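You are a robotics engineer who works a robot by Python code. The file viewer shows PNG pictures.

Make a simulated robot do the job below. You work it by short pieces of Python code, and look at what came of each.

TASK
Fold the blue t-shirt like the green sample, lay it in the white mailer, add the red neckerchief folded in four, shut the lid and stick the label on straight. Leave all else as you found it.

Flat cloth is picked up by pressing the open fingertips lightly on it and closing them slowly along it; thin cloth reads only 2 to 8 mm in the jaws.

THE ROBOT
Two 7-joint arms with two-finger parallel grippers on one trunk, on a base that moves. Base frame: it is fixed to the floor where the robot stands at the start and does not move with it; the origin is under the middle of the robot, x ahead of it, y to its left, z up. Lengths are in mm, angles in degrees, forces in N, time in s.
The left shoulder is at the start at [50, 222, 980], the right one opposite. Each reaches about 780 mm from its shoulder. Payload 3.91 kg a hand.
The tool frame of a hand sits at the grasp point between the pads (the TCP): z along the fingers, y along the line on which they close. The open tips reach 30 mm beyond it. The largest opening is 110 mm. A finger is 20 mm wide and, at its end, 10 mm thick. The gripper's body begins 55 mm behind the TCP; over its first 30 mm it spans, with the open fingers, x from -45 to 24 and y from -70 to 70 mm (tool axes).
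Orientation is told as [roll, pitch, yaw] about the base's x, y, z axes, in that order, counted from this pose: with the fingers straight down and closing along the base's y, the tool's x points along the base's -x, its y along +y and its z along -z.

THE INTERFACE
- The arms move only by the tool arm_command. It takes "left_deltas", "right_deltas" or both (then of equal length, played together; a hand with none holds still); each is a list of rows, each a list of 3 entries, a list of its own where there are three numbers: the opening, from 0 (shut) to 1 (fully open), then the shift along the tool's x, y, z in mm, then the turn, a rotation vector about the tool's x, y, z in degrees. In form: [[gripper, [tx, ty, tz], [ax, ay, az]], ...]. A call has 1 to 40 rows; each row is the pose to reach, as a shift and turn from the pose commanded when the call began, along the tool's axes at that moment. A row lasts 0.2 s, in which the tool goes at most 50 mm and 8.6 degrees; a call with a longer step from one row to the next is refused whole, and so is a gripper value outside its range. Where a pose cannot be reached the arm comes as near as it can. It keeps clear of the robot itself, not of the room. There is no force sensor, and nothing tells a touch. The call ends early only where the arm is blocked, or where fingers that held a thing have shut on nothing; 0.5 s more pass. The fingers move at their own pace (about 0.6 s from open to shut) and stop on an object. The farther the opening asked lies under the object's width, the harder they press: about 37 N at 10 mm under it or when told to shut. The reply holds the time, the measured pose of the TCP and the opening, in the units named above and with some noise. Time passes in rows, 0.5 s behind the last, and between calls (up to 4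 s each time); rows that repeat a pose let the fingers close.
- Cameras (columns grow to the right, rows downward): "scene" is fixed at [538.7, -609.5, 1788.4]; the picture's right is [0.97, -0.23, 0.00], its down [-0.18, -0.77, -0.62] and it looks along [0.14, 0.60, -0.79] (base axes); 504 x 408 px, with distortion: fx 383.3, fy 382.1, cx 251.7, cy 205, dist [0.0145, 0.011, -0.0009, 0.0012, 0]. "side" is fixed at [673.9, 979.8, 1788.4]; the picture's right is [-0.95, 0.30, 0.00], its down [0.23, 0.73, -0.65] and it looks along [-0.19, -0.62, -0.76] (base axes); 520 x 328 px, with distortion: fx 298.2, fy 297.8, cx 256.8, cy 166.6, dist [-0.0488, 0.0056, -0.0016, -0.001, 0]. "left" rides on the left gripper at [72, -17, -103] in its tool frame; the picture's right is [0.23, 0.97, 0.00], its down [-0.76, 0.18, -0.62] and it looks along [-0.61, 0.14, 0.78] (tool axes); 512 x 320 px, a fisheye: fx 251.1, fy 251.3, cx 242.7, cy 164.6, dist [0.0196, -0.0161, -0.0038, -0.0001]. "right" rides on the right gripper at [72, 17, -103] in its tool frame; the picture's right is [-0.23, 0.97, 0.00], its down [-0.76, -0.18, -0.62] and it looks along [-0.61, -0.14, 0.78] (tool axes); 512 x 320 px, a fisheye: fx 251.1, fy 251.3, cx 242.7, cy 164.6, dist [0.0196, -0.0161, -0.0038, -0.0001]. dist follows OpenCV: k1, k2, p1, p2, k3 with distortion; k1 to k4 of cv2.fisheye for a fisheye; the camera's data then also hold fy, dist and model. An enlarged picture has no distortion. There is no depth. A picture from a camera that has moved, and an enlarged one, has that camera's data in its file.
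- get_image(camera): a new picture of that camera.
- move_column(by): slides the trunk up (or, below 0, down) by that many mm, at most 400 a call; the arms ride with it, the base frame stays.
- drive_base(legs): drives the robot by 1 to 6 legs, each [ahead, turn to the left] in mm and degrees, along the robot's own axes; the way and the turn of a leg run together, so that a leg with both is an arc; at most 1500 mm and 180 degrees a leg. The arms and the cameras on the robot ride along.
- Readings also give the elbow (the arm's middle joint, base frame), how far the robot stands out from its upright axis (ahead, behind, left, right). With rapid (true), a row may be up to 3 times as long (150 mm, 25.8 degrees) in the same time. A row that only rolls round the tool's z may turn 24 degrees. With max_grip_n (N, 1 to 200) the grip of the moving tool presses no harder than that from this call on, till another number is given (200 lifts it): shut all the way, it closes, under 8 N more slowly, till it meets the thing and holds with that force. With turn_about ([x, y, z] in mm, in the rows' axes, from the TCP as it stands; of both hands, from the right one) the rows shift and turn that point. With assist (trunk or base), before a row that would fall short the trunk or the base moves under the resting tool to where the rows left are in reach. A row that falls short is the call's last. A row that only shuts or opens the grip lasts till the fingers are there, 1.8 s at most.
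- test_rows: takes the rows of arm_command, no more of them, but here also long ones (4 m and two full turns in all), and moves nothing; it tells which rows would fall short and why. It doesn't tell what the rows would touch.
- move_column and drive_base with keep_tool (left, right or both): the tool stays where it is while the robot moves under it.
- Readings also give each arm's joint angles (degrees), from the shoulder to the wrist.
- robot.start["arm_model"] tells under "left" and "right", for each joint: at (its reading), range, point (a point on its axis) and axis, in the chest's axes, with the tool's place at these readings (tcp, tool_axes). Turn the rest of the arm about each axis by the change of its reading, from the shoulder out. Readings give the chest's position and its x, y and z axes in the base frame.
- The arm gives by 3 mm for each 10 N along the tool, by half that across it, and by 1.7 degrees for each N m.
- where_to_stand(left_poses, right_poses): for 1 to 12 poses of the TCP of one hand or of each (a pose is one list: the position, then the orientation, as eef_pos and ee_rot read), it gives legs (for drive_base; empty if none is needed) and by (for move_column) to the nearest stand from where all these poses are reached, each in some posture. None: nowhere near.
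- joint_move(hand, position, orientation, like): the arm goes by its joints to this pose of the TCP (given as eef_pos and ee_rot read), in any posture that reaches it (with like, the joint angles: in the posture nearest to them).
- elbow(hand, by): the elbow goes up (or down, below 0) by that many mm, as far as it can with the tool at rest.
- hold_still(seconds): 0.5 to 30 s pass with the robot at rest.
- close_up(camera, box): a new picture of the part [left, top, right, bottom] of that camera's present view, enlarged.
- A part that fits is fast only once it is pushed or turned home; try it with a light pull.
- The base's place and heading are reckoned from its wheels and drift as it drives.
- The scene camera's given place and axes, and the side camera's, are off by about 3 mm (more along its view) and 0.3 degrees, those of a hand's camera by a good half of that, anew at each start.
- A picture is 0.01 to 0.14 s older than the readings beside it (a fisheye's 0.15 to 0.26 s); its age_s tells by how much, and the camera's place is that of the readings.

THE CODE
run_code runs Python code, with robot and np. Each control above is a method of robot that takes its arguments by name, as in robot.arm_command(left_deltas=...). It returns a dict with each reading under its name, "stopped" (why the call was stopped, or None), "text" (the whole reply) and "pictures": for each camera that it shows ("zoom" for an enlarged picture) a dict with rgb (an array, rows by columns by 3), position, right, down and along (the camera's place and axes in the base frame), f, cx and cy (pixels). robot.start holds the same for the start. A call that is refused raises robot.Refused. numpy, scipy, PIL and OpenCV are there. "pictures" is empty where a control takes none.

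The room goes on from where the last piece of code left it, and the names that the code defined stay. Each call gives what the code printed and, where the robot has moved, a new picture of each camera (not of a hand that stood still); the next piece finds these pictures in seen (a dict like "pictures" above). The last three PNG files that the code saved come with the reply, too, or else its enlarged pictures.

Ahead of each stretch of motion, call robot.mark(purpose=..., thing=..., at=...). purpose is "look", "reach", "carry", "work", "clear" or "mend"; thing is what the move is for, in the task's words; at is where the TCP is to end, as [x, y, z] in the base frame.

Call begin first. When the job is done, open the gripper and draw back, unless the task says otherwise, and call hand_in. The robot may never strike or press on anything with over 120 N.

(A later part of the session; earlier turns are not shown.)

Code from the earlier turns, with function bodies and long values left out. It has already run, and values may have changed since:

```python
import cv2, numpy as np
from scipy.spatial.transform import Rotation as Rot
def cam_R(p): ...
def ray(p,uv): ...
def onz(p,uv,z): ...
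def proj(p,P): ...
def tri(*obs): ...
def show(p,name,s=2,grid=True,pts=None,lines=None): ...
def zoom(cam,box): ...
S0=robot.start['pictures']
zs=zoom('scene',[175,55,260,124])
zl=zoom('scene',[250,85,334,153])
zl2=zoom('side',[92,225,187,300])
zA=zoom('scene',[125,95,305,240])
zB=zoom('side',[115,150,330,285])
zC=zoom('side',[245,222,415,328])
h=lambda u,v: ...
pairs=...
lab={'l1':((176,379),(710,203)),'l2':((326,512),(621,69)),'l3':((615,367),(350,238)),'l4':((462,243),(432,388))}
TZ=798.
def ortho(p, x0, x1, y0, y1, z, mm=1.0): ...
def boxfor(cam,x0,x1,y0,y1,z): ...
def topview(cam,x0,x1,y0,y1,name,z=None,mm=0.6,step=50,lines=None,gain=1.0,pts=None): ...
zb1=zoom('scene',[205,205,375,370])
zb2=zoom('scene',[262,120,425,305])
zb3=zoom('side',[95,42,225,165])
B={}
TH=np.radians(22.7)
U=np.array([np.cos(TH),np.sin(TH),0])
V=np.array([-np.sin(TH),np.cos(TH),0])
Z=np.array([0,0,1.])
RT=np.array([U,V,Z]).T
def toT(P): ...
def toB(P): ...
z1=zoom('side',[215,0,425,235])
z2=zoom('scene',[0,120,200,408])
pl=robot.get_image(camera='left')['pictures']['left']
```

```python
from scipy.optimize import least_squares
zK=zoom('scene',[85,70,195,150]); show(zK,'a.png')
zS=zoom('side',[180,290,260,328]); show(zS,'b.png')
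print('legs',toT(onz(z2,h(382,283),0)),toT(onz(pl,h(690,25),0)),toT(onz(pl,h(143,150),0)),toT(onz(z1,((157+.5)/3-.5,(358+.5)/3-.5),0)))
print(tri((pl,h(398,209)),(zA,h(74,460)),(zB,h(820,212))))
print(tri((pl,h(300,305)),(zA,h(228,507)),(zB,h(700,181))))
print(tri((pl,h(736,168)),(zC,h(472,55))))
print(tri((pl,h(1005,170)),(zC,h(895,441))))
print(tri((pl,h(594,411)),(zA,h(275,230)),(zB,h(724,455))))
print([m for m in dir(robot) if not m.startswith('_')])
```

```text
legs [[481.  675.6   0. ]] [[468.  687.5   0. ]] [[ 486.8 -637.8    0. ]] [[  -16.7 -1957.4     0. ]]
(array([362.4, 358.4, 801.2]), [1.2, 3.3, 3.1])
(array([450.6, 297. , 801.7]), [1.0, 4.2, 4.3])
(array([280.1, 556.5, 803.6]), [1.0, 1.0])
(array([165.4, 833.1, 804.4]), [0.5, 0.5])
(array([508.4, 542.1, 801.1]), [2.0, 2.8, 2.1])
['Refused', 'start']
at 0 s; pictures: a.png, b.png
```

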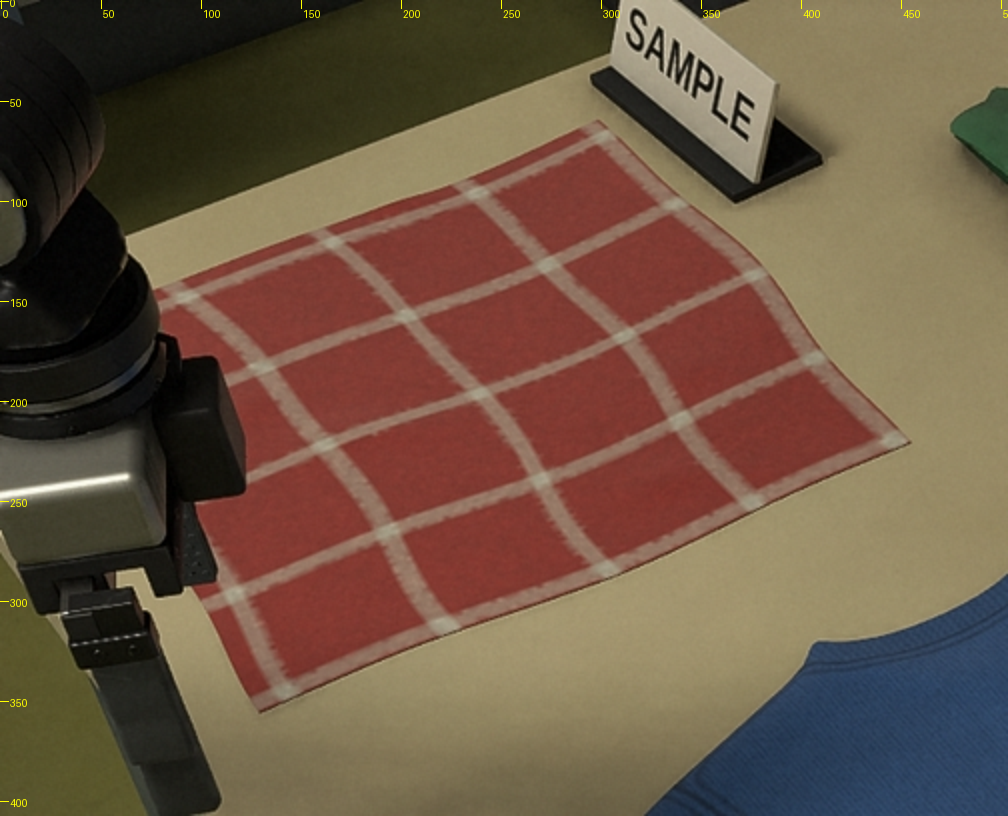

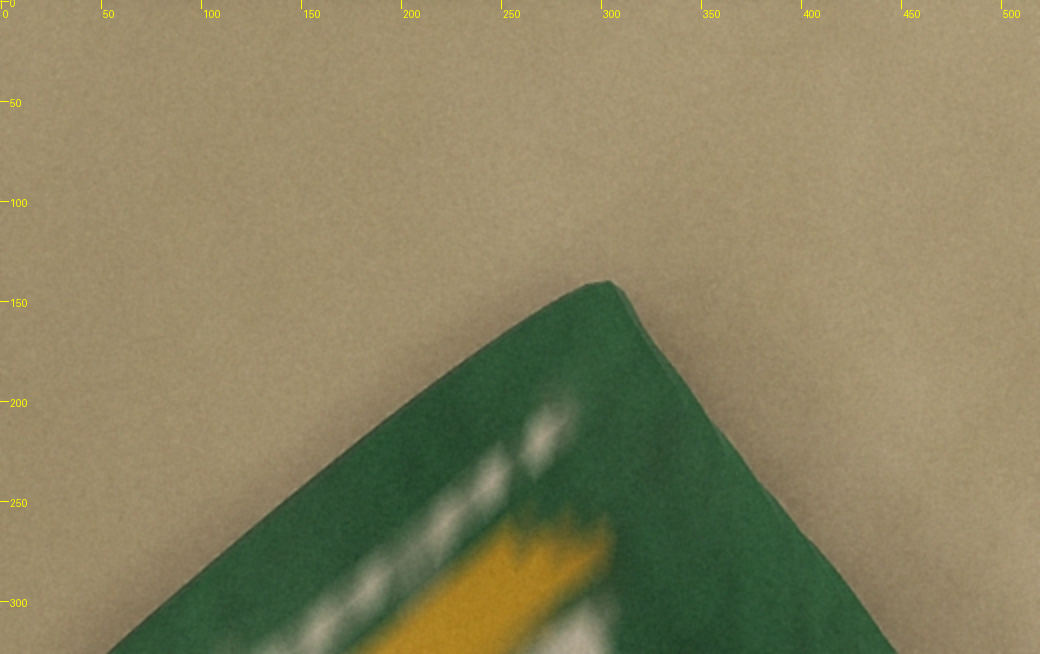

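```python
# kerchief grid crossings: (scene zK, side zC, left pl)
G=[((286,692),(462,74),(742,187)),((444,627),(383,142),(732,277)),((606,569),(288,204),None),((756,500),(202,286),None),((895,440),(110,369),None),
((234,594),(543,161),(827,187)),((389,532),(464,235),(811,273)),((541,481),(371,301),(797,342)),((682,419),(287,383),(786,400)),((814,357),(198,471),None),
(None,(636,250),(896,188)),((323,445),(554,328),(877,269)),((479,393),(460,404),(860,330)),((627,336),(369,492),(843,385)),((756,274),(281,594),None),
(None,(735,347),(950,189)),((262,368),(652,426),(932,259)),((407,316),(566,507),(912,321)),((546,265),(472,595),(891,375)),
((186,296),(855,437),(996,183)),((331,241),(766,519),(976,252)),((475,191),(680,616),(952,315))]
obs=[]
for g in G:
    obs.append(([(c,p,h(*uv)) for c,p,uv in zip((0,1,2),(zK,zC,pl),g) if uv is not None],True))
for k,(a,b) in pairs.items():
    o=[(0,zA,h(*a)),(1,zB,h(*b))]
    if k=='cuff_near_hi':o.append((2,pl,h(398,209)))
    if k=='cuff_near_lo':o.append((2,pl,h(300,305)))
    if k=='neck_near':o.append((2,pl,h(594,411)))
    obs.append((o,False))
for k,(a,b) in lab.items(): obs.append(([(0,zl,h(*a)),(1,zl2,h(*b))],False))
for a,b in [((126,271),(795,407)),((474,716),(619,256)),((499,41),(526,546)),((286,487),(702,335))]: obs.append(([(0,zb1,h(*a)),(1,zb3,h(*b))],False))
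for a,b in [((314,136),(422,271)),((704,467),(260,117)),((213,102),(496,374)),((823,635),(234,110))]: obs.append(([(0,zb2,h(*a)),(1,zb3,h(*b))],False))
def adj(p,x):
    q=dict(p);R=Rot.from_rotvec(np.radians(x[3:6])).as_matrix()
    q['position']=np.array(p['position'])+x[:3]
    for k in('right','down','along'):q[k]=R@np.array(p[k])
    return q
X0=np.array([tri(*[(p,uv) for c,p,uv in o])[0] for o,f in obs])
def res(x):
    r=[x[0:3]/3,x[3:6]/.25,x[6:9]/3,x[9:12]/.25,x[12:15]/1.5,x[15:18]/.2]; P=x[19:].reshape(-1,3)
    for (o,f),X in zip(obs,P):
        for c,p,uv in o:
            r.append((proj(adj(p,x[6*c:6*c+6]),X)[0]-uv)/(0.8 if c==2 else 1.0))
        if f:r.append([(X[2]-x[18])/0.7])
    return np.concatenate(r)
sol=least_squares(res,np.r_[np.zeros(18),800,X0.ravel()],loss='soft_l1'); x=sol.x
np.set_printoptions(precision=2)
print(x[:18].reshape(3,6),x[18],np.sqrt(np.mean(sol.fun**2)))
Cov=np.linalg.inv(sol.jac.T@sol.jac);print('sd z',Cov[18,18]**.5)
np.set_printoptions(precision=1)
print(toT(x[19:].reshape(-1,3))[len(G):])
CAL={'scene':x[0:6].copy(),'side':x[6:12].copy()}
print('sample',[toT(tri((adj(zs,CAL['scene']),h(*a)),(adj(zS,CAL['side']),h(*b)))[0]) for a,b in [((487,472),(548,437)),((453,432),(606,527))]])
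```

```text
[[-0.88 -0.2   1.91  0.14  0.02  0.22]
 [-2.93  0.69 -0.82 -0.18 -0.05  0.06]
 [ 0.84 -0.12 -0.21 -0.13  0.02 -0.89]] 805.4405145033046 7.567508814696435
sd z 2.3556722805537373
[[ 567.1 -143.6  806.8]
 [ 562.3  115.8  805.7]
 [ 526.8  100.3  806.6]
 [ 470.   190.6  806.4]
 [ 674.6  302.7  806.2]
 [ 780.4  304.2  806.5]
 [ 987.2  194.3  806.8]
 [ 931.6  102.9  807.5]
 [ 895.3  119.6  806.5]
 [ 773.3  397.2  804.9]
 [ 966.5  120.6  878.6]
 [ 966.4   45.2  877.7]
 [ 966.4  121.1  878.6]
 [ 966.    45.8  877.8]
 [1079.    45.   879.4]
 [1079.9  120.4  879.4]
 [ 481.2 -291.4  899.3]
 [ 484.5 -584.7  900.1]
 [ 742.1 -289.8  899.3]
 [ 482.1 -439.4  890.5]
 [ 742.9 -300.3 1156.5]
 [ 748.  -570.  1152.9]
 [ 742.1 -216.7 1119.3]
 [ 746.  -654.2 1120.6]]
sample [array([932.1, 405.3, 822.8]), array([933.3, 429.5, 824.9])]
at 0 s; pictures: none, as the robot has not moved
```

```python
P=x[19:].reshape(-1,3)
for i,((o,f),X) in enumerate(zip(obs,P)):
    print(i,[(c,np.round(proj(adj(p,x[6*c:6*c+6]),X)[0]-uv,1).tolist()) for c,p,uv in o], round(X[2],1))
```

```text
0 [(0, [0.9, -0.5]), (1, [0.2, -0.5]), (2, [0.1, -1.1])] 805.4
1 [(0, [0.6, -0.7]), (1, [-0.0, -0.9]), (2, [0.2, -0.8])] 805.2
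2 [(0, [0.5, 0.0]), (1, [0.8, -0.2])] 805.5
3 [(0, [-0.0, 0.1]), (1, [-0.1, 0.1])] 805.5
4 [(0, [0.2, -0.4]), (1, [0.3, -0.3])] 805.2
5 [(0, [0.2, 0.0]), (1, [0.1, -0.3]), (2, [0.3, 0.0])] 805.3
6 [(0, [0.2, -0.6]), (1, [-0.4, -0.6]), (2, [0.5, -0.3])] 805.1
7 [(0, [0.1, -1.1]), (1, [1.0, -0.3]), (2, [-4.1, 0.1])] 805.1
8 [(0, [0.0, -0.8]), (1, [0.3, 0.0]), (2, [-5.8, -0.5])] 805.4
9 [(0, [0.5, 0.4]), (1, [0.7, 0.1])] 805.6
10 [(1, [-0.8, 0.2]), (2, [0.5, -0.5])] 805.5
11 [(0, [1.7, -0.1]), (1, [0.2, -0.2]), (2, [0.6, -1.6])] 805.6
12 [(0, [-0.2, -0.2]), (1, [1.3, -0.2]), (2, [-3.4, 1.9])] 805.2
13 [(0, [-0.9, -0.2]), (1, [0.1, 0.1]), (2, [-5.7, 2.9])] 805.2
14 [(0, [0.3, 0.1]), (1, [0.3, 0.0])] 805.5
15 [(1, [-0.8, 0.2]), (2, [0.9, -0.5])] 805.5
16 [(0, [0.6, -0.6]), (1, [0.6, -0.6]), (2, [-0.2, -0.3])] 805.3
17 [(0, [-0.1, -0.4]), (1, [0.3, -0.1]), (2, [-1.8, 0.1])] 805.4
18 [(0, [0.4, -0.2]), (1, [1.3, -0.1]), (2, [-3.0, 0.0])] 805.5
19 [(0, [-69.2, 21.8]), (1, [-2.6, 4.9]), (2, [0.4, 0.7])] 805.8
20 [(0, [-65.5, 23.7]), (1, [-1.6, 6.2]), (2, [0.1, 0.5])] 806.0
21 [(0, [-62.3, 22.5]), (1, [-4.9, 4.7]), (2, [0.1, 0.2])] 806.1
22 [(0, [0.0, -0.0]), (1, [0.1, -0.0])] 806.8
23 [(0, [-0.6, 0.0]), (1, [-0.9, 0.2])] 805.7
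24 [(0, [-2.4, 0.9]), (1, [-0.8, 0.1]), (2, [0.3, 0.8])] 806.6
25 [(0, [-0.8, 0.4]), (1, [-0.3, 0.2]), (2, [0.1, 0.4])] 806.4
26 [(0, [0.4, 0.7]), (1, [-0.1, -0.6]), (2, [2.1, 0.2])] 806.2
27 [(0, [0.6, -0.0]), (1, [0.6, -0.1])] 806.5
28 [(0, [-0.0, 0.0]), (1, [-0.0, 0.0])] 806.8
29 [(0, [-0.4, 0.1]), (1, [-0.4, 0.0])] 807.5
30 [(0, [-0.4, 0.1]), (1, [-0.4, 0.0])] 806.5
31 [(0, [0.6, -0.0]), (1, [0.5, -0.1])] 804.9
32 [(0, [0.1, -0.0]), (1, [0.1, -0.0])] 878.6
33 [(0, [-0.0, 0.0]), (1, [-0.0, -0.0])] 877.7
34 [(0, [-0.0, 0.0]), (1, [-0.0, 0.0])] 878.6
35 [(0, [0.1, -0.0]), (1, [0.1, 0.0])] 877.8
36 [(0, [0.0, -0.0]), (1, [0.0, 0.0])] 879.4
37 [(0, [0.0, -0.0]), (1, [0.1, 0.0])] 879.4
38 [(0, [-0.3, 0.0]), (1, [-0.5, 0.1])] 899.3
39 [(0, [-0.2, 0.0]), (1, [-0.5, 0.0])] 900.1
40 [(0, [-0.1, 0.0]), (1, [-0.2, 0.0])] 899.3
41 [(0, [0.3, -0.0]), (1, [0.5, -0.1])] 890.5
42 [(0, [0.1, -0.0]), (1, [0.2, 0.0])] 1156.5
43 [(0, [-0.3, 0.1]), (1, [-0.6, -0.1])] 1152.9
44 [(0, [0.1, -0.0]), (1, [0.1, -0.0])] 1119.3
45 [(0, [0.3, -0.1]), (1, [0.5, 0.1])] 1120.6
at 0 s; pictures: none, as the robot has not moved
```

```python
obs[19]=([o for o in obs[19][0] if o[0]!=0],True)
obs[20]=([(0,zK,h(186,296))]+[o for o in obs[20][0] if o[0]!=0],True)
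obs[21]=([(0,zK,h(331,241))]+[o for o in obs[21][0] if o[0]!=0],True)
for i in (7,8,12,13,17,18): obs[i]=([o for o in obs[i][0] if o[0]!=2],True)
X0=np.array([tri(*[(p,uv) for c,p,uv in o])[0] for o,f in obs])
sol=least_squares(res,np.r_[np.zeros(18),800,X0.ravel()],loss='soft_l1'); x=sol.x
np.set_printoptions(precision=2)
print(x[:18].reshape(3,6),x[18],np.sqrt(np.mean(sol.fun**2)))
np.set_printoptions(precision=1)
PP=toT(x[19:].reshape(-1,3))[len(G):];print(PP)
CAL={'scene':x[0:6].copy(),'side':x[6:12].copy()}
AM=robot.start['arm_model']
def fk(hand,q,full=False):
    m=AM[hand];R=np.eye(3);t=np.zeros(3);pts=[];axs=[]
    for i in range(7):
        a=np.array(m['axis'][i]);p=np.array(m['point'][i])
        pts.append(R@p+t);axs.append(R@a)
        Ri=Rot.from_rotvec(a/np.linalg.norm(a)*np.radians(q[i]-m['at'][i])).as_matrix()
        t=R@(p-Ri@p)+t;R=R@Ri
    P=R@np.array(m['tcp'])+t;Rt=R@np.array(m['tool_axes']).T
    return (P,Rt,np.array(pts),np.array(axs)) if full else (P,Rt)
R0=np.diag([-1.,1,-1])
def rpy2R(r): return Rot.from_euler('xyz',r,degrees=True).as_matrix()@R0
def R2rpy(R): return Rot.from_matrix(R@R0.T).as_euler('xyz',degrees=True)
def ik(hand,P,R,q0,it=60):
    q=np.array(q0,float);lo,hi=np.array(AM[hand]['range']).T;lo=lo+2;hi=hi-2
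    for _ in range(it):
        p,Rt,pts,axs=fk(hand,q,True)
        e=np.r_[P-p,200*Rot.from_matrix(R@Rt.T).as_rotvec()]
        if np.linalg.norm(e)<0.3:break
        J=np.vstack([np.cross(axs,p-pts).T,200*axs.T])
        w=1/(1+3*(np.abs(q-(lo+hi)/2)/((hi-lo)/2))**8)
        dq=w*(J.T@np.linalg.solve((J*w)@J.T+200*np.eye(6),e))
        dq=np.degrees(dq);dq*=min(1,15/max(1e-9,np.abs(dq).max()));q=np.clip(q+dq,lo,hi)
    return q,np.linalg.norm(e)
for hd in('left','right'):
    print(fk(hd,robot.start[hd+'_joint angles'])[0])
    q=np.array(AM[hd]['at']);
    for e in (2,20,60,144):
        q[3]=e;_,_,pts,_=fk(hd,q,True);print(e,np.linalg.norm(pts[5]-pts[1]))
```

```text
[[-1.33  0.71  2.18  0.1   0.14  0.13]
 [-1.17 -0.15  0.55 -0.    0.09  0.04]
 [ 0.62 -0.14 -0.62 -0.16 -0.03 -0.07]] 803.9337887423245 0.3931824997299309
[[ 566.4 -141.8  804.8]
 [ 561.7  117.6  804.2]
 [ 528.1  102.   805.7]
 [ 470.3  192.2  806.2]
 [ 674.4  304.7  805. ]
 [ 780.1  305.8  804.7]
 [ 987.3  195.7  804.3]
 [ 931.5  104.2  805.1]
 [ 895.1  121.   804.2]
 [ 773.   398.9  803.2]
 [ 966.5  121.7  876.4]
 [ 966.4   46.3  875.3]
 [ 966.4  122.2  876.4]
 [ 965.9   46.9  875.5]
 [1079.1   46.   876.8]
 [1080.1  121.4  876.8]
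 [ 480.4 -289.6  897.2]
 [ 483.6 -583.2  896.7]
 [ 741.8 -288.4  896.7]
 [ 481.2 -437.6  887.8]
 [ 743.  -299.  1154.6]
 [ 748.3 -569.  1150. ]
 [ 742.2 -215.5 1117.6]
 [ 746.2 -653.4 1117.2]]
[294.6 398.8   1.2]
2 586.2270367815523
20 583.6675344920827
60 527.1760289335397
144 219.18982435909564
[ 387.8 -309.6  -27.5]
2 586.2995394454205
20 583.731649596107
60 527.2161805702265
144 219.16776108358528
at 0 s; pictures: none, as the robot has not moved
```

```python
from scipy.interpolate import PchipInterpolator
TZ=802.
def Rz(a): return Rot.from_euler('z',a,degrees=True).as_matrix()
def Ru(a): return Rot.from_euler('x',a,degrees=True).as_matrix()
def Rv(a): return Rot.from_euler('y',a,degrees=True).as_matrix()
def ori(yaw=0,pv=0,pu=0):
    # table frame; pv>0: fingers point away from the robot (+u); pu>0: fingers point to the left (+v)
    return Ru(pu)@Rv(-pv)@Rz(yaw)@R0
OFF={'t':np.zeros(3),'a':0.0}   # told(T) = Rz(a) true(T) + t
def T2told(P,R): A=Rz(OFF['a']); return RT@(A@np.array(P,float)+OFF['t']),RT@A@R
def told2T(P,R): A=Rz(OFF['a']); return A.T@(RT.T@np.array(P,float)-OFF['t']),A.T@RT.T@R
LAST={'r':robot.start}; CMD={}; GR={'left':1.0,'right':1.0}
def meas(hd,r=None):
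    r=r or LAST['r']; return told2T(r[hd+'_eef_pos'],rpy2R(r[hd+'_ee_rot']))
def sync(*hs):
    for hd in hs or('left','right'): r=LAST['r']; CMD[hd]=(np.array(r[hd+'_eef_pos'],float),rpy2R(r[hd+'_ee_rot']))
sync()
def cmdT(hd): return told2T(*CMD[hd])
def report(r=None):
    r=r or LAST['r']
    for hd in('left','right'):
        P,R=meas(hd,r);Pc,Rc=cmdT(hd)
        print(hd,'T',P,'tip',P+30*R[:,2],'err',P-Pc,round(float(np.degrees(Rot.from_matrix(R@Rc.T).magnitude())),1),'w',r[hd+'_gripper_width'],'q',np.round(r[hd+'_joint angles']),'elb',toT(r[hd+'_elbow']).round())
    b=r['robot x, y, heading'];print('t',r['clock'],'stopped',r['stopped'],'base',toT([b[0],b[1],0])[:2],round(b[2]-22.7,1),'chest z',r['chest position'][2])
def interp(hd,wps,start=None):
    # wps: (rows, tip position, R, opening mm); smooth through them. Positions are of the point between the fingertips.
    P0,Rs=start or cmdT(hd); t=[0];Ps=[P0+30*Rs[:,2]];Rl=[Rs];g=[GR[hd]*110]
    for n,P,R,o in wps:
        t.append(t[-1]+n);Ps.append(Ps[-1] if P is None else np.array(P,float));Rl.append(Rl[-1] if R is None else R);g.append(g[-1] if o is None else o)
    tt=np.arange(1,t[-1]+1);Pi=PchipInterpolator(t,np.array(Ps))(tt);gi=np.interp(tt,t,g)
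    from scipy.spatial.transform import Slerp
    Ri=Slerp(t,Rot.from_matrix(np.array(Rl)))(tt).as_matrix()
    return [(p-30*R[:,2],R,o) for p,R,o in zip(Pi,Ri,gi)]
def torows(hd,poses):
    P0,Rs=CMD[hd];rows=[]
    for P,R,o in poses:
        Pb,Rb=T2told(P,R)
        rows.append([float(np.clip(o/110,0,1)),(Rs.T@(Pb-P0)).round(2).tolist(),np.degrees(Rot.from_matrix(Rs.T@Rb).as_rotvec()).round(3).tolist()])
    return rows
def steps(hd,poses):
    L=[cmdT(hd)]+[(p,R) for p,R,o in poses]
    return round(max(np.linalg.norm(b[0]-a[0]) for a,b in zip(L,L[1:])),1),round(max(np.degrees(Rot.from_matrix(b[1]@a[1].T).magnitude()) for a,b in zip(L,L[1:])),1)
def go(left=None,right=None,test=False,raw=False,quiet=False,**kw):
    ps={hd:(w if raw else interp(hd,w)) for hd,w in(('left',left),('right',right)) if w}
    n=max(len(p) for p in ps.values())
    for hd in ps: ps[hd]=ps[hd]+[ps[hd][-1]]*(n-len(ps[hd]))
    a={hd+'_deltas':torows(hd,p) for hd,p in ps.items()}
    if test:
        print({hd:steps(hd,p) for hd,p in ps.items()},n); print(robot.test_rows(**a)['text']); return
    r=robot.arm_command(**a,**kw);LAST['r']=r
    for hd,p in ps.items(): CMD[hd]=T2told(p[-1][0],p[-1][1]);GR[hd]=p[-1][2]/110
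    if r['stopped']: print('STOPPED',r['text'][:900])
    if not quiet: report(r)
    return r
def mark(purpose,thing,tip):
    robot.mark(purpose=purpose,thing=thing,at=[float(v) for v in T2told(np.array(tip,float)+[0,0,30],R0)[0].round()])
def reach(hd,st,tip,R,q0=None,cz=980):
    # st=(u,v,heading) of the robot in the table frame
    A=Rz(st[2]);P=A.T@(np.array(tip,float)-30*R[:,2]-[st[0],st[1],cz])
    q,e=ik(hd,P,A.T@R,q0 if q0 is not None else AM[hd]['at'],120)
    el=A@fk(hd,q,True)[2][3]+[st[0],st[1],cz]
    return q,e,el
for hd,st,tips in [('left',(78,-16,0),[(495,188,802),(390,188,900),(620,188,815)]),('right',(78,-16,0),[(588,-122,802),(440,-122,840),(520,-122,815)]),
                   ('left',(225,-16,0),[(795,188,802),(650,188,950),(510,188,815)]),('right',(225,-16,0),[(705,-122,802),(600,-122,815)])]:
    q=None
    for t in tips:
        q,e,el=reach(hd,st,t,ori(-90),q);print(hd,t,q.round(),round(e,1),el.round())
```

```text
left (495, 188, 802) [-48. 140.  43. 110. 116. -66. -39.] 0.0 [ 314.  385. 1130.]
left (390, 188, 900) [-26. 130.  48. 127. 127. -80. -31.] 0.1 [ 228.  424. 1157.]
left (620, 188, 815) [-64. 145.  60.  74. 115. -80. -54.] 44.2 [ 360.  363. 1082.]
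right (588, -122, 802) [-64. 145.  65.  83. 112. -77. 142.] 99.6 [ 360. -394. 1084.]
right (440, -122, 840) [-60. 145.  72. 116. 112. -80. 166.] 0.3 [ 351. -393. 1103.]
right (520, -122, 815) [-64. 145.  69.  99. 110. -79. 154.] 40.3 [ 360. -394. 1085.]
left (795, 188, 802) [-64. 145.  57.  65. 118. -78. -59.] 86.4 [ 508.  363. 1081.]
left (650, 188, 950) [-47. 138.  67.  96. 122. -95. -41.] 0.0 [ 449.  393. 1135.]
left (510, 188, 815) [-48. 121.  58. 139. 108. -79. -18.] 0.2 [ 406.  453. 1085.]
right (705, -122, 802) [-64. 145.  66.  90. 111. -77. 147.] 72.6 [ 507. -394. 1084.]
right (600, -122, 815) [-64. 145.  71. 115. 108. -79. 165.] 3.6 [ 507. -393. 1086.]
at 0 s; pictures: none, as the robot has not moved
```

```python
rng=np.random.default_rng(0)
def margin(hd,q):
    lo,hi=np.array(AM[hd]['range']).T;return np.minimum(q-lo,hi-q).min()
def allik(hd,st,tip,R,cz=980,n=40,top=4):
    lo,hi=np.array(AM[hd]['range']).T;out=[]
    for i in range(n):
        q,e,el=reach(hd,st,tip,R,lo+(hi-lo)*rng.random(7),cz)
        if e<1:out.append((margin(hd,q),q,el))
    out.sort(key=lambda o:-o[0]);return out[:top]
for cz in(980,1100):
  for hd,st,t in[('left',(78,-16,0),(495,188,802)),('left',(225,-16,0),(795,188,802)),('right',(78,-16,0),(588,-122,802)),('right',(225,-16,0),(705,-122,802))]:
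    print(cz,hd,t)
    for m,q,el in allik(hd,st,t,ori(-90),cz,top=5):print('   ',round(m),q.round(),el.round())
```

```text
980 left (495, 188, 802)
    9 [-57. 135.  56. 110. -71.  75. 145.] [ 319.  406. 1092.]
    9 [-51. 138.  49. 110. -67.  70. 143.] [ 316.  395. 1114.]
    6 [-47. 141.  42. 110. -63.  65. 141.] [ 313.  382. 1134.]
    5 [-46. 142.  41. 110. -62.  64. 140.] [ 313.  379. 1138.]
    5 [-61. 133.  62. 110. 106. -78. -34.] [ 321.  412. 1076.]
980 left (795, 188, 802)
    22 [ 112.   24. -125.   62.  120.  -78.  -61.] [ 539.  311. 1072.]
    21 [ 112.   23. -126.   62.  121.  -77.  -61.] [ 538.  310. 1074.]
    19 [ 92.  28. -85.  62. -91.  96. 124.] [546. 331. 992.]
    9 [  82.   26.  -64.   62. -107.  106.  122.] [549. 321. 950.]
    7 [  80.   25.  -60.   62.   69. -108.  -58.] [549. 317. 941.]
980 right (588, -122, 802)
    28 [ 102.   24. -100.   79.  -78.   87.  -36.] [ 402. -343. 1034.]
    28 [ 101.   24. -100.   79.  -79.   87.  -36.] [ 403. -343. 1032.]
    22 [ 117.   18. -125.   79.  121.  -72.  138.] [ 390. -317. 1100.]
    13 [ 86.  24. -76.  79. -96. 102. -35.] [ 408. -341.  966.]
    2 [  75.   19.  -58.   79.   70. -113.  142.] [ 408. -321.  917.]
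980 right (705, -122, 802)
    31 [ 114.   25. -116.   89.  -67.   76.  -34.] [ 533. -345. 1085.]
    28 [ 103.   28. -100.   89.  -79.   87.  -31.] [ 542. -360. 1036.]
    28 [102.  28. -99.  89. -79.  87. -31.] [ 542. -360. 1035.]
    24 [ 98.  28. -93.  89. -83.  91. -30.] [ 544. -362. 1015.]
    22 [ 96.  28. -90.  89. -85.  93. -30.] [ 545. -362. 1007.]
1100 left (495, 188, 802)
    36 [ 85.  50. -99. 108.  83. -79. -31.] [ 334.  421. 1080.]
    24 [  73.   50.  -84.  108. -102.   87.  148.] [ 327.  422. 1043.]
    11 [  50.   44.  -53.  108.   65. -104.  -38.] [308. 400. 962.]
    9 [  47.   42.  -50.  108. -117.  106.  141.] [306. 395. 953.]
    6 [  44.   40.  -45.  108. -120.  109.  139.] [303. 386. 939.]
1100 left (795, 188, 802)
    34 [ 83.  28. -93.  60. -92.  81. 123.] [ 546.  327. 1066.]
    29 [  95.   25. -118.   61.  107.  -70.  -58.] [ 552.  315. 1114.]
    24 [  73.   27.  -72.   60. -108.   91.  121.] [ 539.  322. 1025.]
    24 [ 72.  26. -71.  61.  71. -91. -59.] [ 539.  321. 1022.]
    23 [  71.   26.  -69.   60. -110.   92.  121.] [ 538.  320. 1019.]
1100 right (588, -122, 802)
    36 [  94.   22. -111.   78.  -82.   71.  -36.] [ 411. -332. 1111.]
    28 [  90.   23. -106.   78.   94.  -75.  144.] [ 410. -337. 1096.]
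    26 [  76.   24.  -83.   78. -103.   89.  -37.] [ 400. -341. 1033.]
    26 [  76.   24.  -82.   78. -103.   89.  -37.] [ 400. -341. 1033.]
    24 [  73.   24.  -79.   78. -106.   91.  -37.] [ 398. -339. 1024.]
1100 right (705, -122, 802)
    40 [  90.   27. -105.   87.  -89.   75.  -30.] [ 550. -354. 1096.]
    32 [  97.   24. -115.   87.  -82.   69.  -30.] [ 553. -345. 1124.]
    27 [ 100.   23. -120.   87.  -78.   65.  -31.] [ 554. -337. 1141.]
    24 [  73.   27.  -80.   87. -105.   91.  -32.] [ 538. -357. 1023.]
    24 [ 103.   21. -123.   87.  -75.   63.  -31.] [ 554. -332. 1150.]
at 0 s; pictures: none, as the robot has not moved
```

```python
st=(78,-16,0)
for hd,t,q0 in[('left',(495,188,900),[85,50,-99,108,83,-79,-31]),('right',(575,-122,900),[90,23,-106,78,94,-75,144])]:
    q,e,el=reach(hd,st,t,ori(-90),q0,1100);print(hd,q.round(),e,el)
    qa=np.array(AM[hd]['at'])
    for s in np.linspace(0,1,9):
        P,R,pts,_=fk(hd,qa+(q-qa)*s,True);o=np.array([78,-16,1100]);print('  ',(P+30*R[:,2]+o).round(),R[:,2].round(2),(pts[3]+o).round())
```

```text
left [ 96.  51. -94. 110.  94. -90. -31.] 0.25345497127206895 [ 329.8  425.  1120.3]
   [ 373.  383. 1071.] [ 0.  0. -1.] [ 104.  472. 1234.]
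   [ 378.  391. 1036.] [ 0.  -0.1 -1. ] [ 102.  490. 1190.]
   [392. 383. 999.] [ 0.  -0.2 -1. ] [ 114.  500. 1148.]
   [410. 358. 966.] [ 0.  -0.3 -1. ] [ 139.  504. 1112.]
   [431. 323. 940.] [-0.  -0.3 -0.9] [ 174.  501. 1087.]
   [451. 282. 922.] [-0.  -0.3 -0.9] [ 215.  490. 1075.]
   [468. 242. 910.] [-0.1 -0.2 -1. ] [ 258.  474. 1077.]
   [481. 209. 903.] [-0.1 -0.1 -1. ] [ 297.  452. 1092.]
   [495. 188. 900.] [ 0. -0. -1.] [ 330.  425. 1120.]
right [ 101.   26. -102.   84.  100.  -84.  147.] 0.007945402006899409 [ 400.5 -350.2 1147.2]
   [ 466. -326. 1042.] [ 0.  0. -1.] [ 225. -484. 1238.]
   [ 457. -401. 1029.] [ 0.1  0.1 -1. ] [ 172. -515. 1202.]
   [ 450. -433.  987.] [ 0.1  0.3 -0.9] [ 146. -533. 1144.]
   [ 461. -416.  935.] [ 0.1  0.4 -0.9] [ 155. -535. 1082.]
   [ 488. -356.  894.] [ 0.1  0.6 -0.8] [ 196. -521. 1035.]
   [ 517. -273.  876.] [-0.1  0.6 -0.8] [ 257. -494. 1015.]
   [ 536. -193.  875.] [-0.1  0.5 -0.8] [ 322. -454. 1030.]
   [ 550. -137.  882.] [-0.1  0.3 -0.9] [ 374. -405. 1078.]
   [ 575. -122.  900.] [ 0.  0. -1.] [ 400. -350. 1147.]
at 0 s; pictures: none, as the robot has not moved
```

```python
def upd(r,*hs):
    LAST['r']=r; sync(*hs)
    if r['stopped']: print('STOPPED',r['text'][:900])
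    return r
mark('reach','blue t-shirt',(495,188,920))
upd(robot.move_column(by=120))
for hd,t,q0 in[('left',(490,188,920),[85,50,-99,108,83,-79,-31]),('right',(570,-122,945),[90,23,-106,78,94,-75,144])]:
    q,e,el=reach(hd,st,t,ori(-90),q0,1100)
    P=np.array(t,float)+[0,0,30]-[78,-16,0]
    mark('reach','blue t-shirt',t)
    upd(robot.joint_move(hand=hd,position=P.tolist(),orientation=[0,0,-90],like=q.round(1).tolist()))
    report()
```

```text
left T [458.5  28.9 950.4] tip [458.5  29.  920.4] err [0. 0. 0.] 0.0 w 110.1 q [ 98.  51. -92. 111.  96. -92. -30.] elb [ 401.  311. 1128.]
right T [ 238.3 -435.3 1072.1] tip [ 238.3 -435.2 1042.1] err [0. 0. 0.] 0.0 w 110.1 q [-30. 122.  47. 106. 119. -93.  37.] elb [ -45. -488. 1237.]
t 5.3 stopped None base [1.4 0.6] -22.5 chest z 1098.5
left T [458.6  29.1 950.2] tip [458.6  29.1 920.2] err [0. 0. 0.] 0.0 w 110.1 q [ 98.  51. -92. 111.  96. -92. -30.] elb [ 401.  311. 1128.]
right T [ 413.2 -287.6  974.9] tip [ 413.2 -287.6  944.9] err [0. 0. 0.] 0.0 w 110.1 q [105.  26. -99.  84. 104. -89. 146.] elb [ 163. -432. 1166.]
t 10.3 stopped None base [1.4 0.6] -22.5 chest z 1099.2
at 10 s; pictures: scene, right, left, side
```

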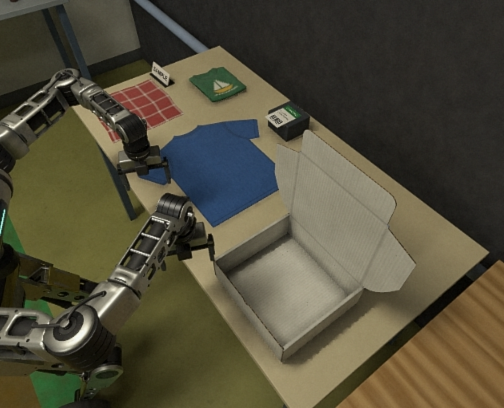

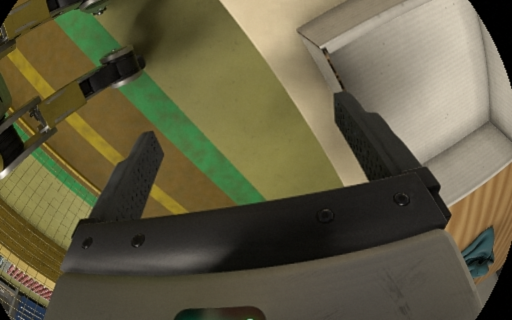

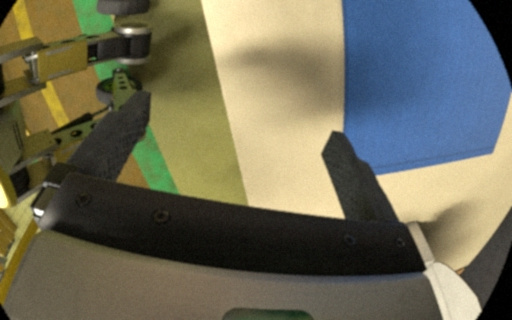

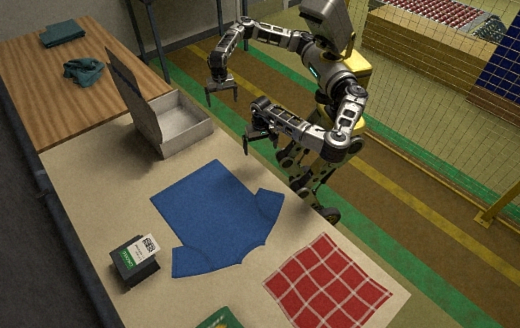

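```python
pr0=robot.get_image(camera='right')['pictures']['right']; pl0=robot.get_image(camera='left')['pictures']['left']
zr0=zoom('right',[280,0,512,200]); show(zr0,'a.png')
zr1=zoom('right',[285,0,400,100]); show(zr1,'b.png')
show(pl0,'c.png')
```

```text
at 10 s; pictures: a.png, b.png, c.png
```

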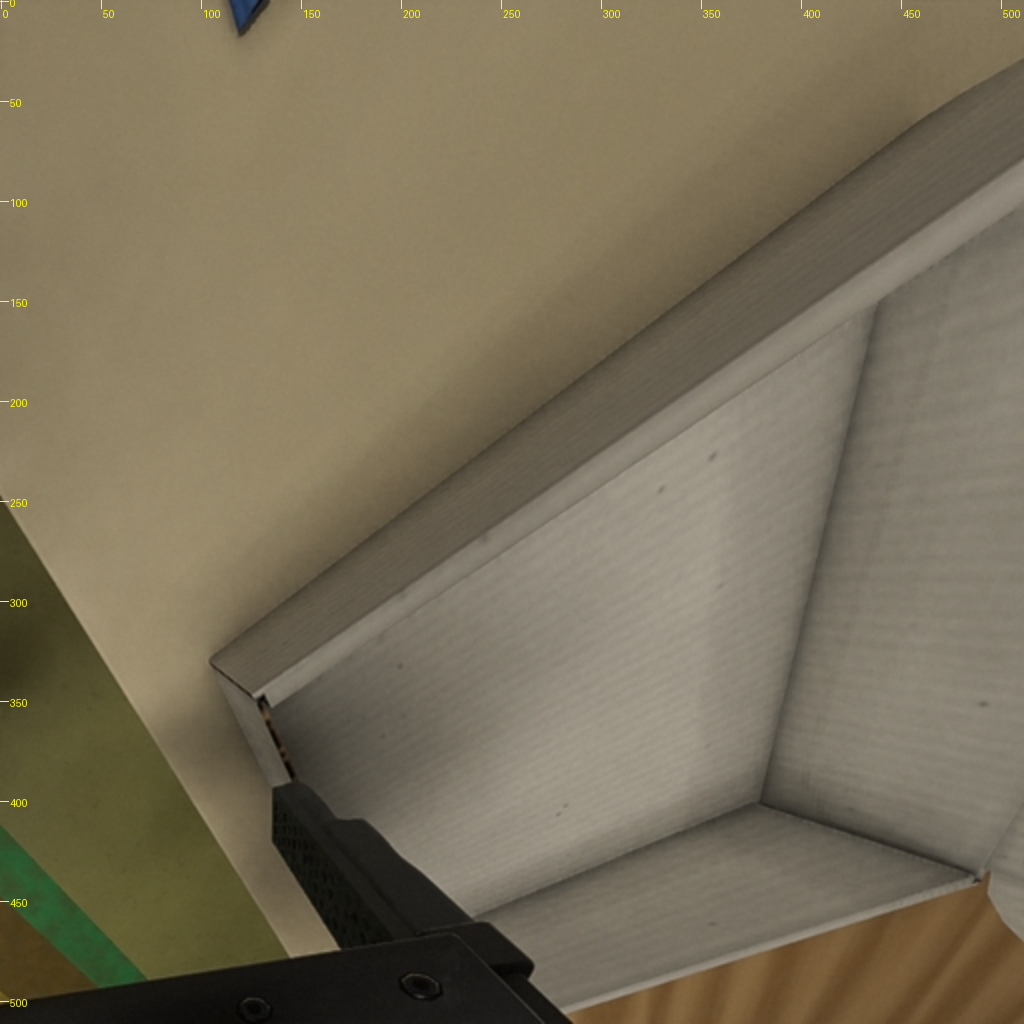

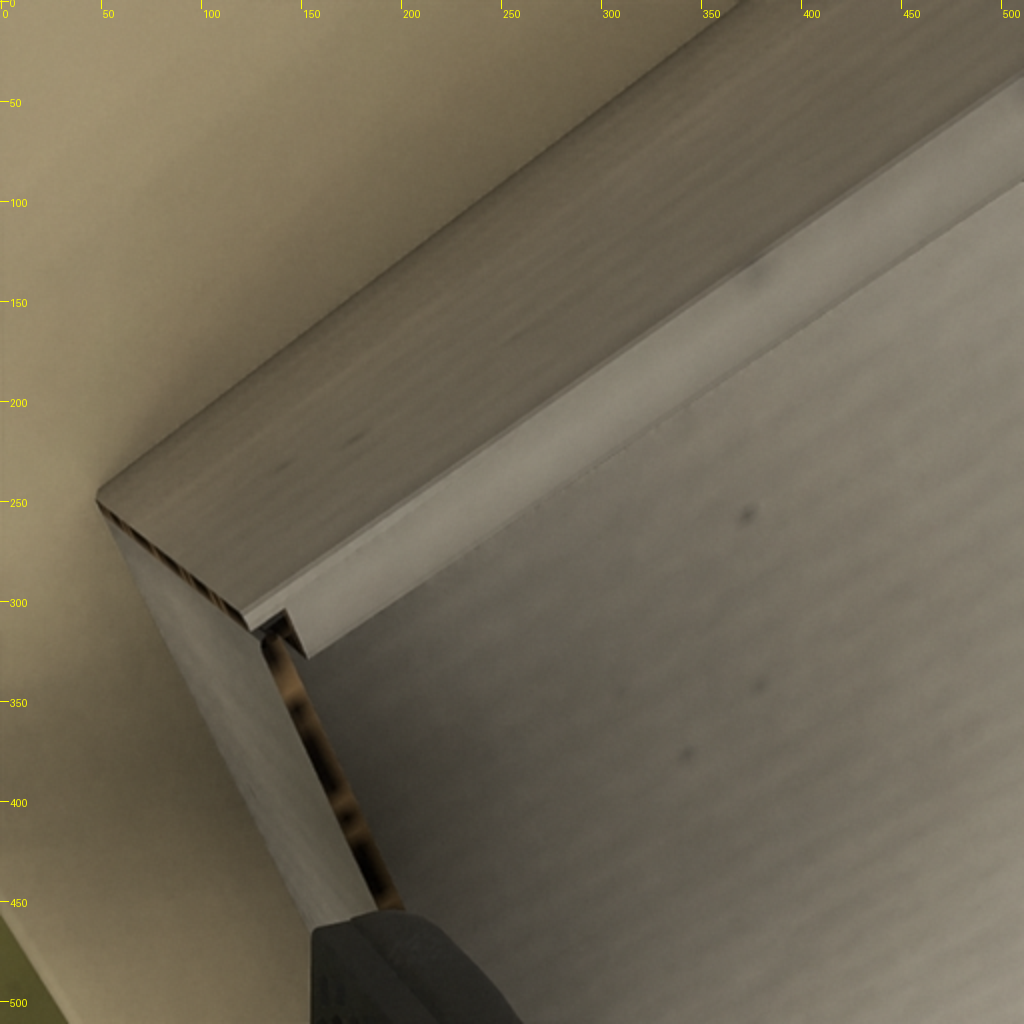

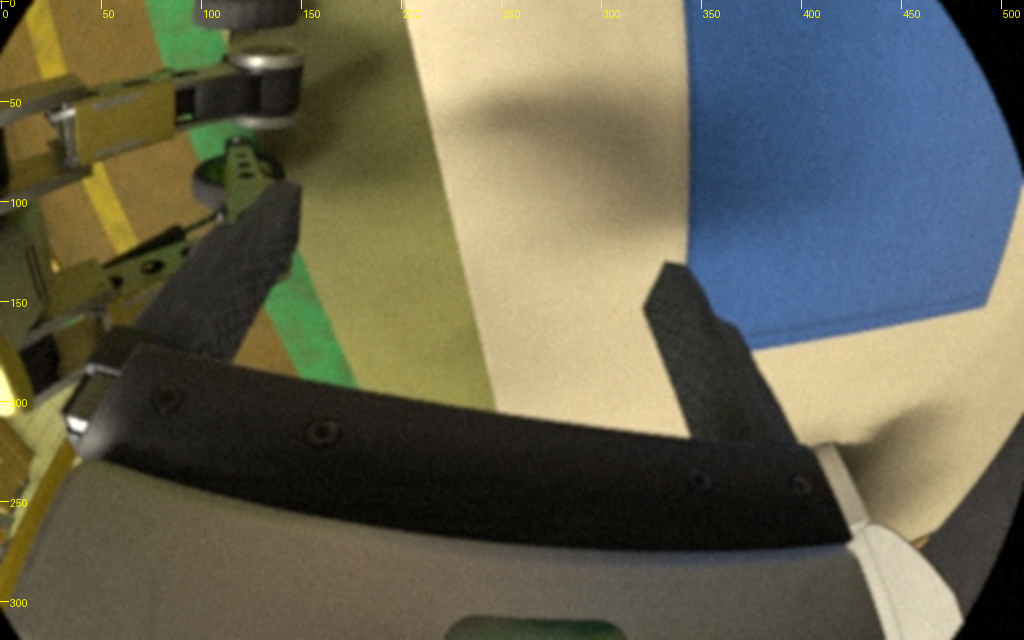

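```python
A=lambda c,p:adj(p,CAL[c])
for n,o in {'FLbot':[(zr1,h(97,496)),(A('side',zb3),h(806,486)),(A('scene',zb1),h(136,347))],
 'FLtop':[(zr1,h(249,625)),(A('side',zb3),h(795,407)),(A('scene',zb1),h(126,271))],
 'hem':[(zr0,h(241,34)),(A('side',zB),h(495,42)),(A('scene',zA),h(495,743))],
 'BRtop':[(zr0,h(980,879)),(A('scene',zb1),h(866,408))]}.items():
    X,e=tri(*o);print(n,toT(X),e)
mark('reach','blue t-shirt',(490,188,920))
upd(robot.drive_base(legs=[[80,22.6]]));report()
```

```text
FLbot [ 481.7 -287.9  806.4] [2.1, 0.9, 1.7]
FLtop [ 481.  -289.6  897.6] [1.5, 1.0, 0.6]
hem [ 566.9 -143.3  804.5] [2.6, 1.1, 1.7]
BRtop [ 744.6 -580.9  896.6] [1.0, 1.0]
left T [492.2 184.8 949.6] tip [492.2 184.8 919.6] err [0. 0. 0.] 0.0 w 110.1 q [ 98.  51. -92. 111.  96. -92. -30.] elb [ 331.  424. 1128.]
right T [ 570.1 -126.1  974.7] tip [ 570.1 -126.   944.7] err [0. 0. 0.] 0.0 w 110.1 q [105.  26. -99.  84. 104. -89. 146.] elb [ 393. -355. 1166.]
t 12.1 stopped None base [ 79.4 -12.6] -0.5 chest z 1099.2
at 12 s; pictures: scene, right, left, side
```

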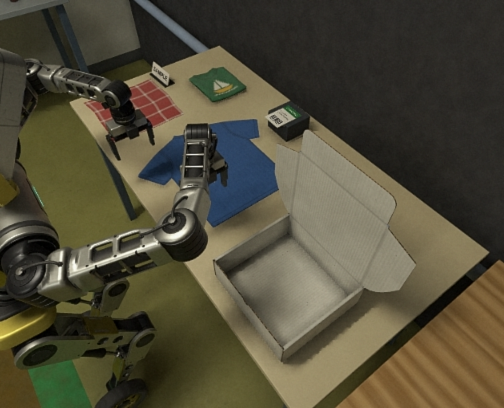

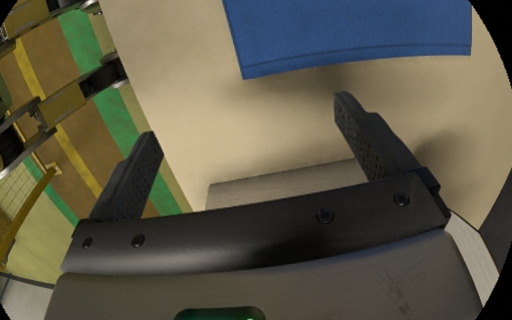

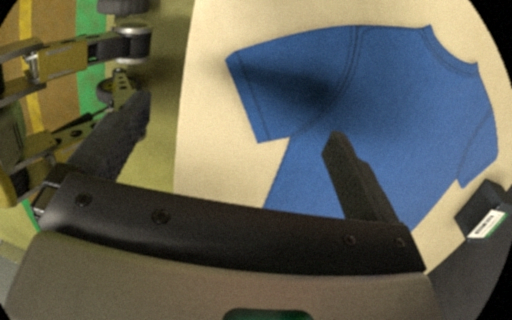

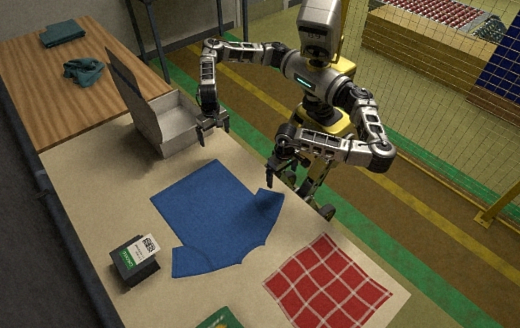

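```python
def trueP(p,cam):
    # picture with its pose put into the (true) table frame
    q=dict(p)
    if cam in CAL: q=adj(q,CAL[cam]); q['position']=toT(q['position']); f=toT
    else:
        Aa=Rz(OFF['a']); q['position']=Aa.T@(toT(p['position'])-OFF['t']); f=lambda d:Aa.T@toT(d)
    for k in('right','down','along'): q[k]=f(q[k])
    return q
def pic(cam): return trueP(robot.get_image(camera=cam)['pictures'][cam],cam)
def zoomT(cam,box): return trueP(zoom(cam,box),cam)
SC={c:trueP(S0[c],c) for c in('scene','side')}
def zoomat(cam,P,half):
    p=SC[cam] if cam in SC else pic(cam);u,v=proj(p,P)[0];H,W=p['rgb'].shape[:2]
    return zoomT(cam,[max(0,u-half),max(0,v-half),min(W,u+half),min(H,v+half)])
def top(cam,u0,u1,v0,v1,name,z=806,**kw):
    if isinstance(cam,dict): p=cam
    elif cam in SC:
        uv=proj(SC[cam],[[a,b,z] for a in(u0,u1) for b in(v0,v1)]);H,W=SC[cam]['rgb'].shape[:2]
        p=zoomT(cam,[max(0,uv[:,0].min()-2),max(0,uv[:,1].min()-2),min(W,uv[:,0].max()+2),min(H,uv[:,1].max()+2)])
    else: p=pic(cam)
    return topview(p,u0,u1,v0,v1,name,z=z,**kw)
pa=zoomat('left',[500,170,804],75);show(pa,'a.png')
pb=zoomat('right',[580,-130,804],45);show(pb,'b.png')
top('left',420,1000,-100,400,'c.png',z=804,mm=0.7)
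```

```text
at 12 s; pictures: a.png, b.png, c.png
```

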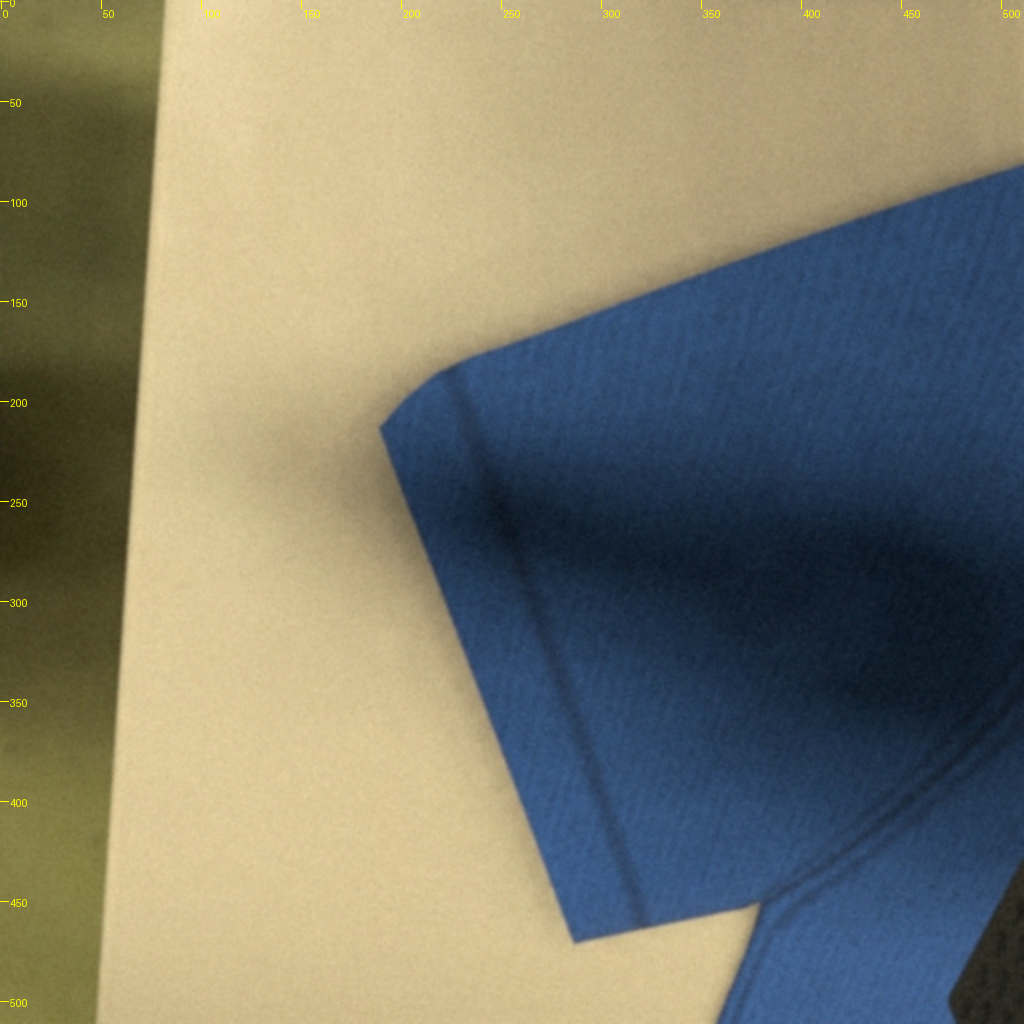

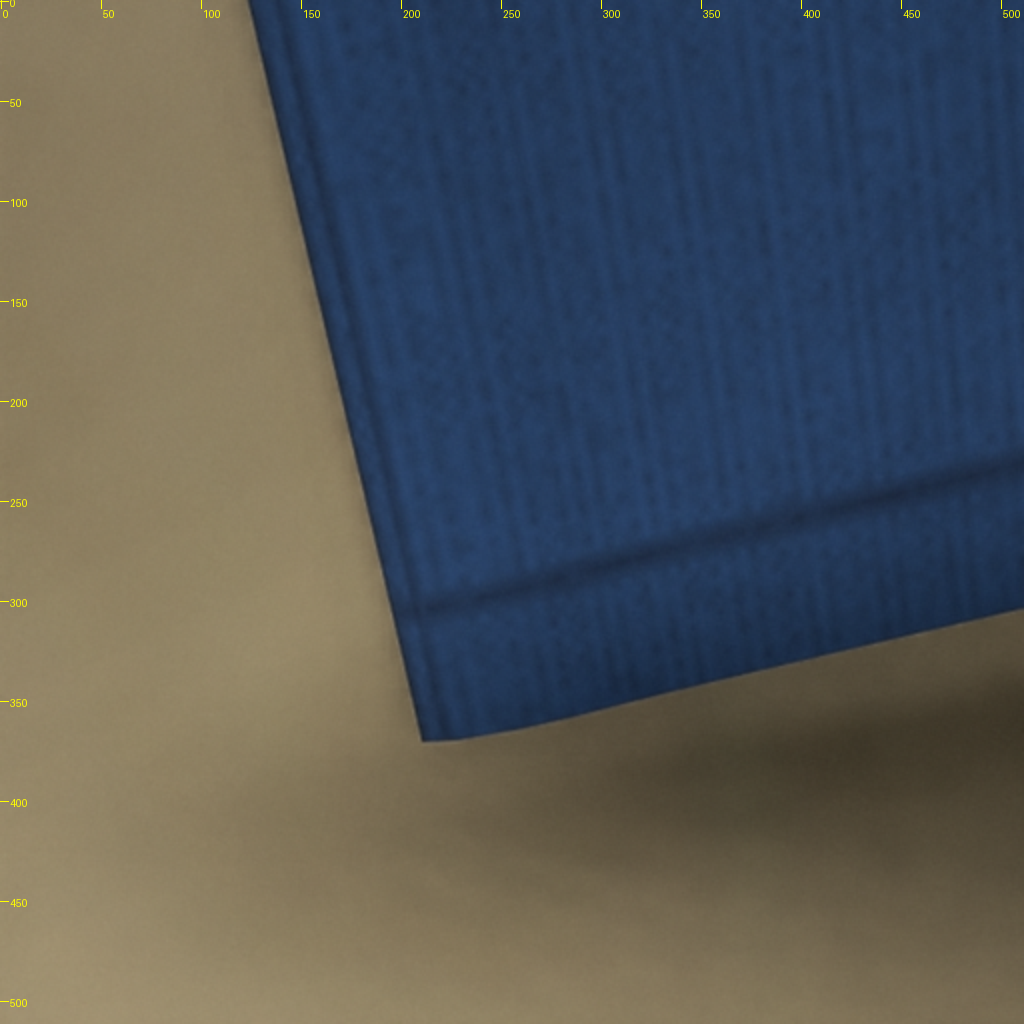

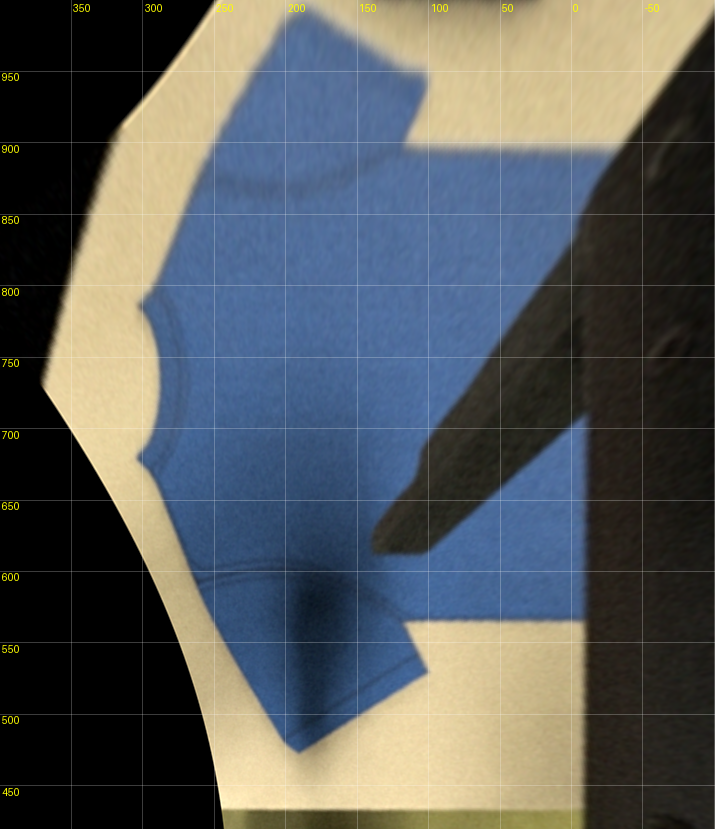

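```python
print(onz(pa,[h(380,428),h(574,942),h(762,903)],804),onz(pb,[h(422,741),h(250,0)],804))
mark('reach','blue t-shirt',(502,188,801))
r=go(left=[(5,(502,188,815),ori(-90),44),(3,(502,188,801),None,44)],right=[(5,(589,-125,815),ori(-90),40),(3,(589,-125,801),None,40)])
show(zoomat('left',[502,188,804],60),'a.png');show(zoomat('right',[589,-125,804],60),'b.png')
```

```text
[[473.5 190.7 804. ]
 [530.6  99.6 804. ]
 [565.7 117.3 804. ]] [[ 566.3 -147.   804. ]
 [ 566.7  -72.8  804. ]]
left T [501.7 187.7 832.6] tip [501.7 187.8 802.6] err [-0.3 -0.3  1.6] 0.2 w 43.7 q [ 85.  50. -98. 107.  83. -80. -32.] elb [ 338.  419. 1077.]
right T [ 589.2 -124.7  832.6] tip [ 589.3 -124.8  802.6] err [0.2 0.3 1.6] 0.3 w 40.2 q [  90.   22. -106.   77.   94.  -75.  144.] elb [ 409. -337. 1096.]
t 13.9 stopped None base [ 79.7 -12.6] -0.5 chest z 1099.3
at 14 s; pictures: scene, right, left, side, a.png, b.png
```

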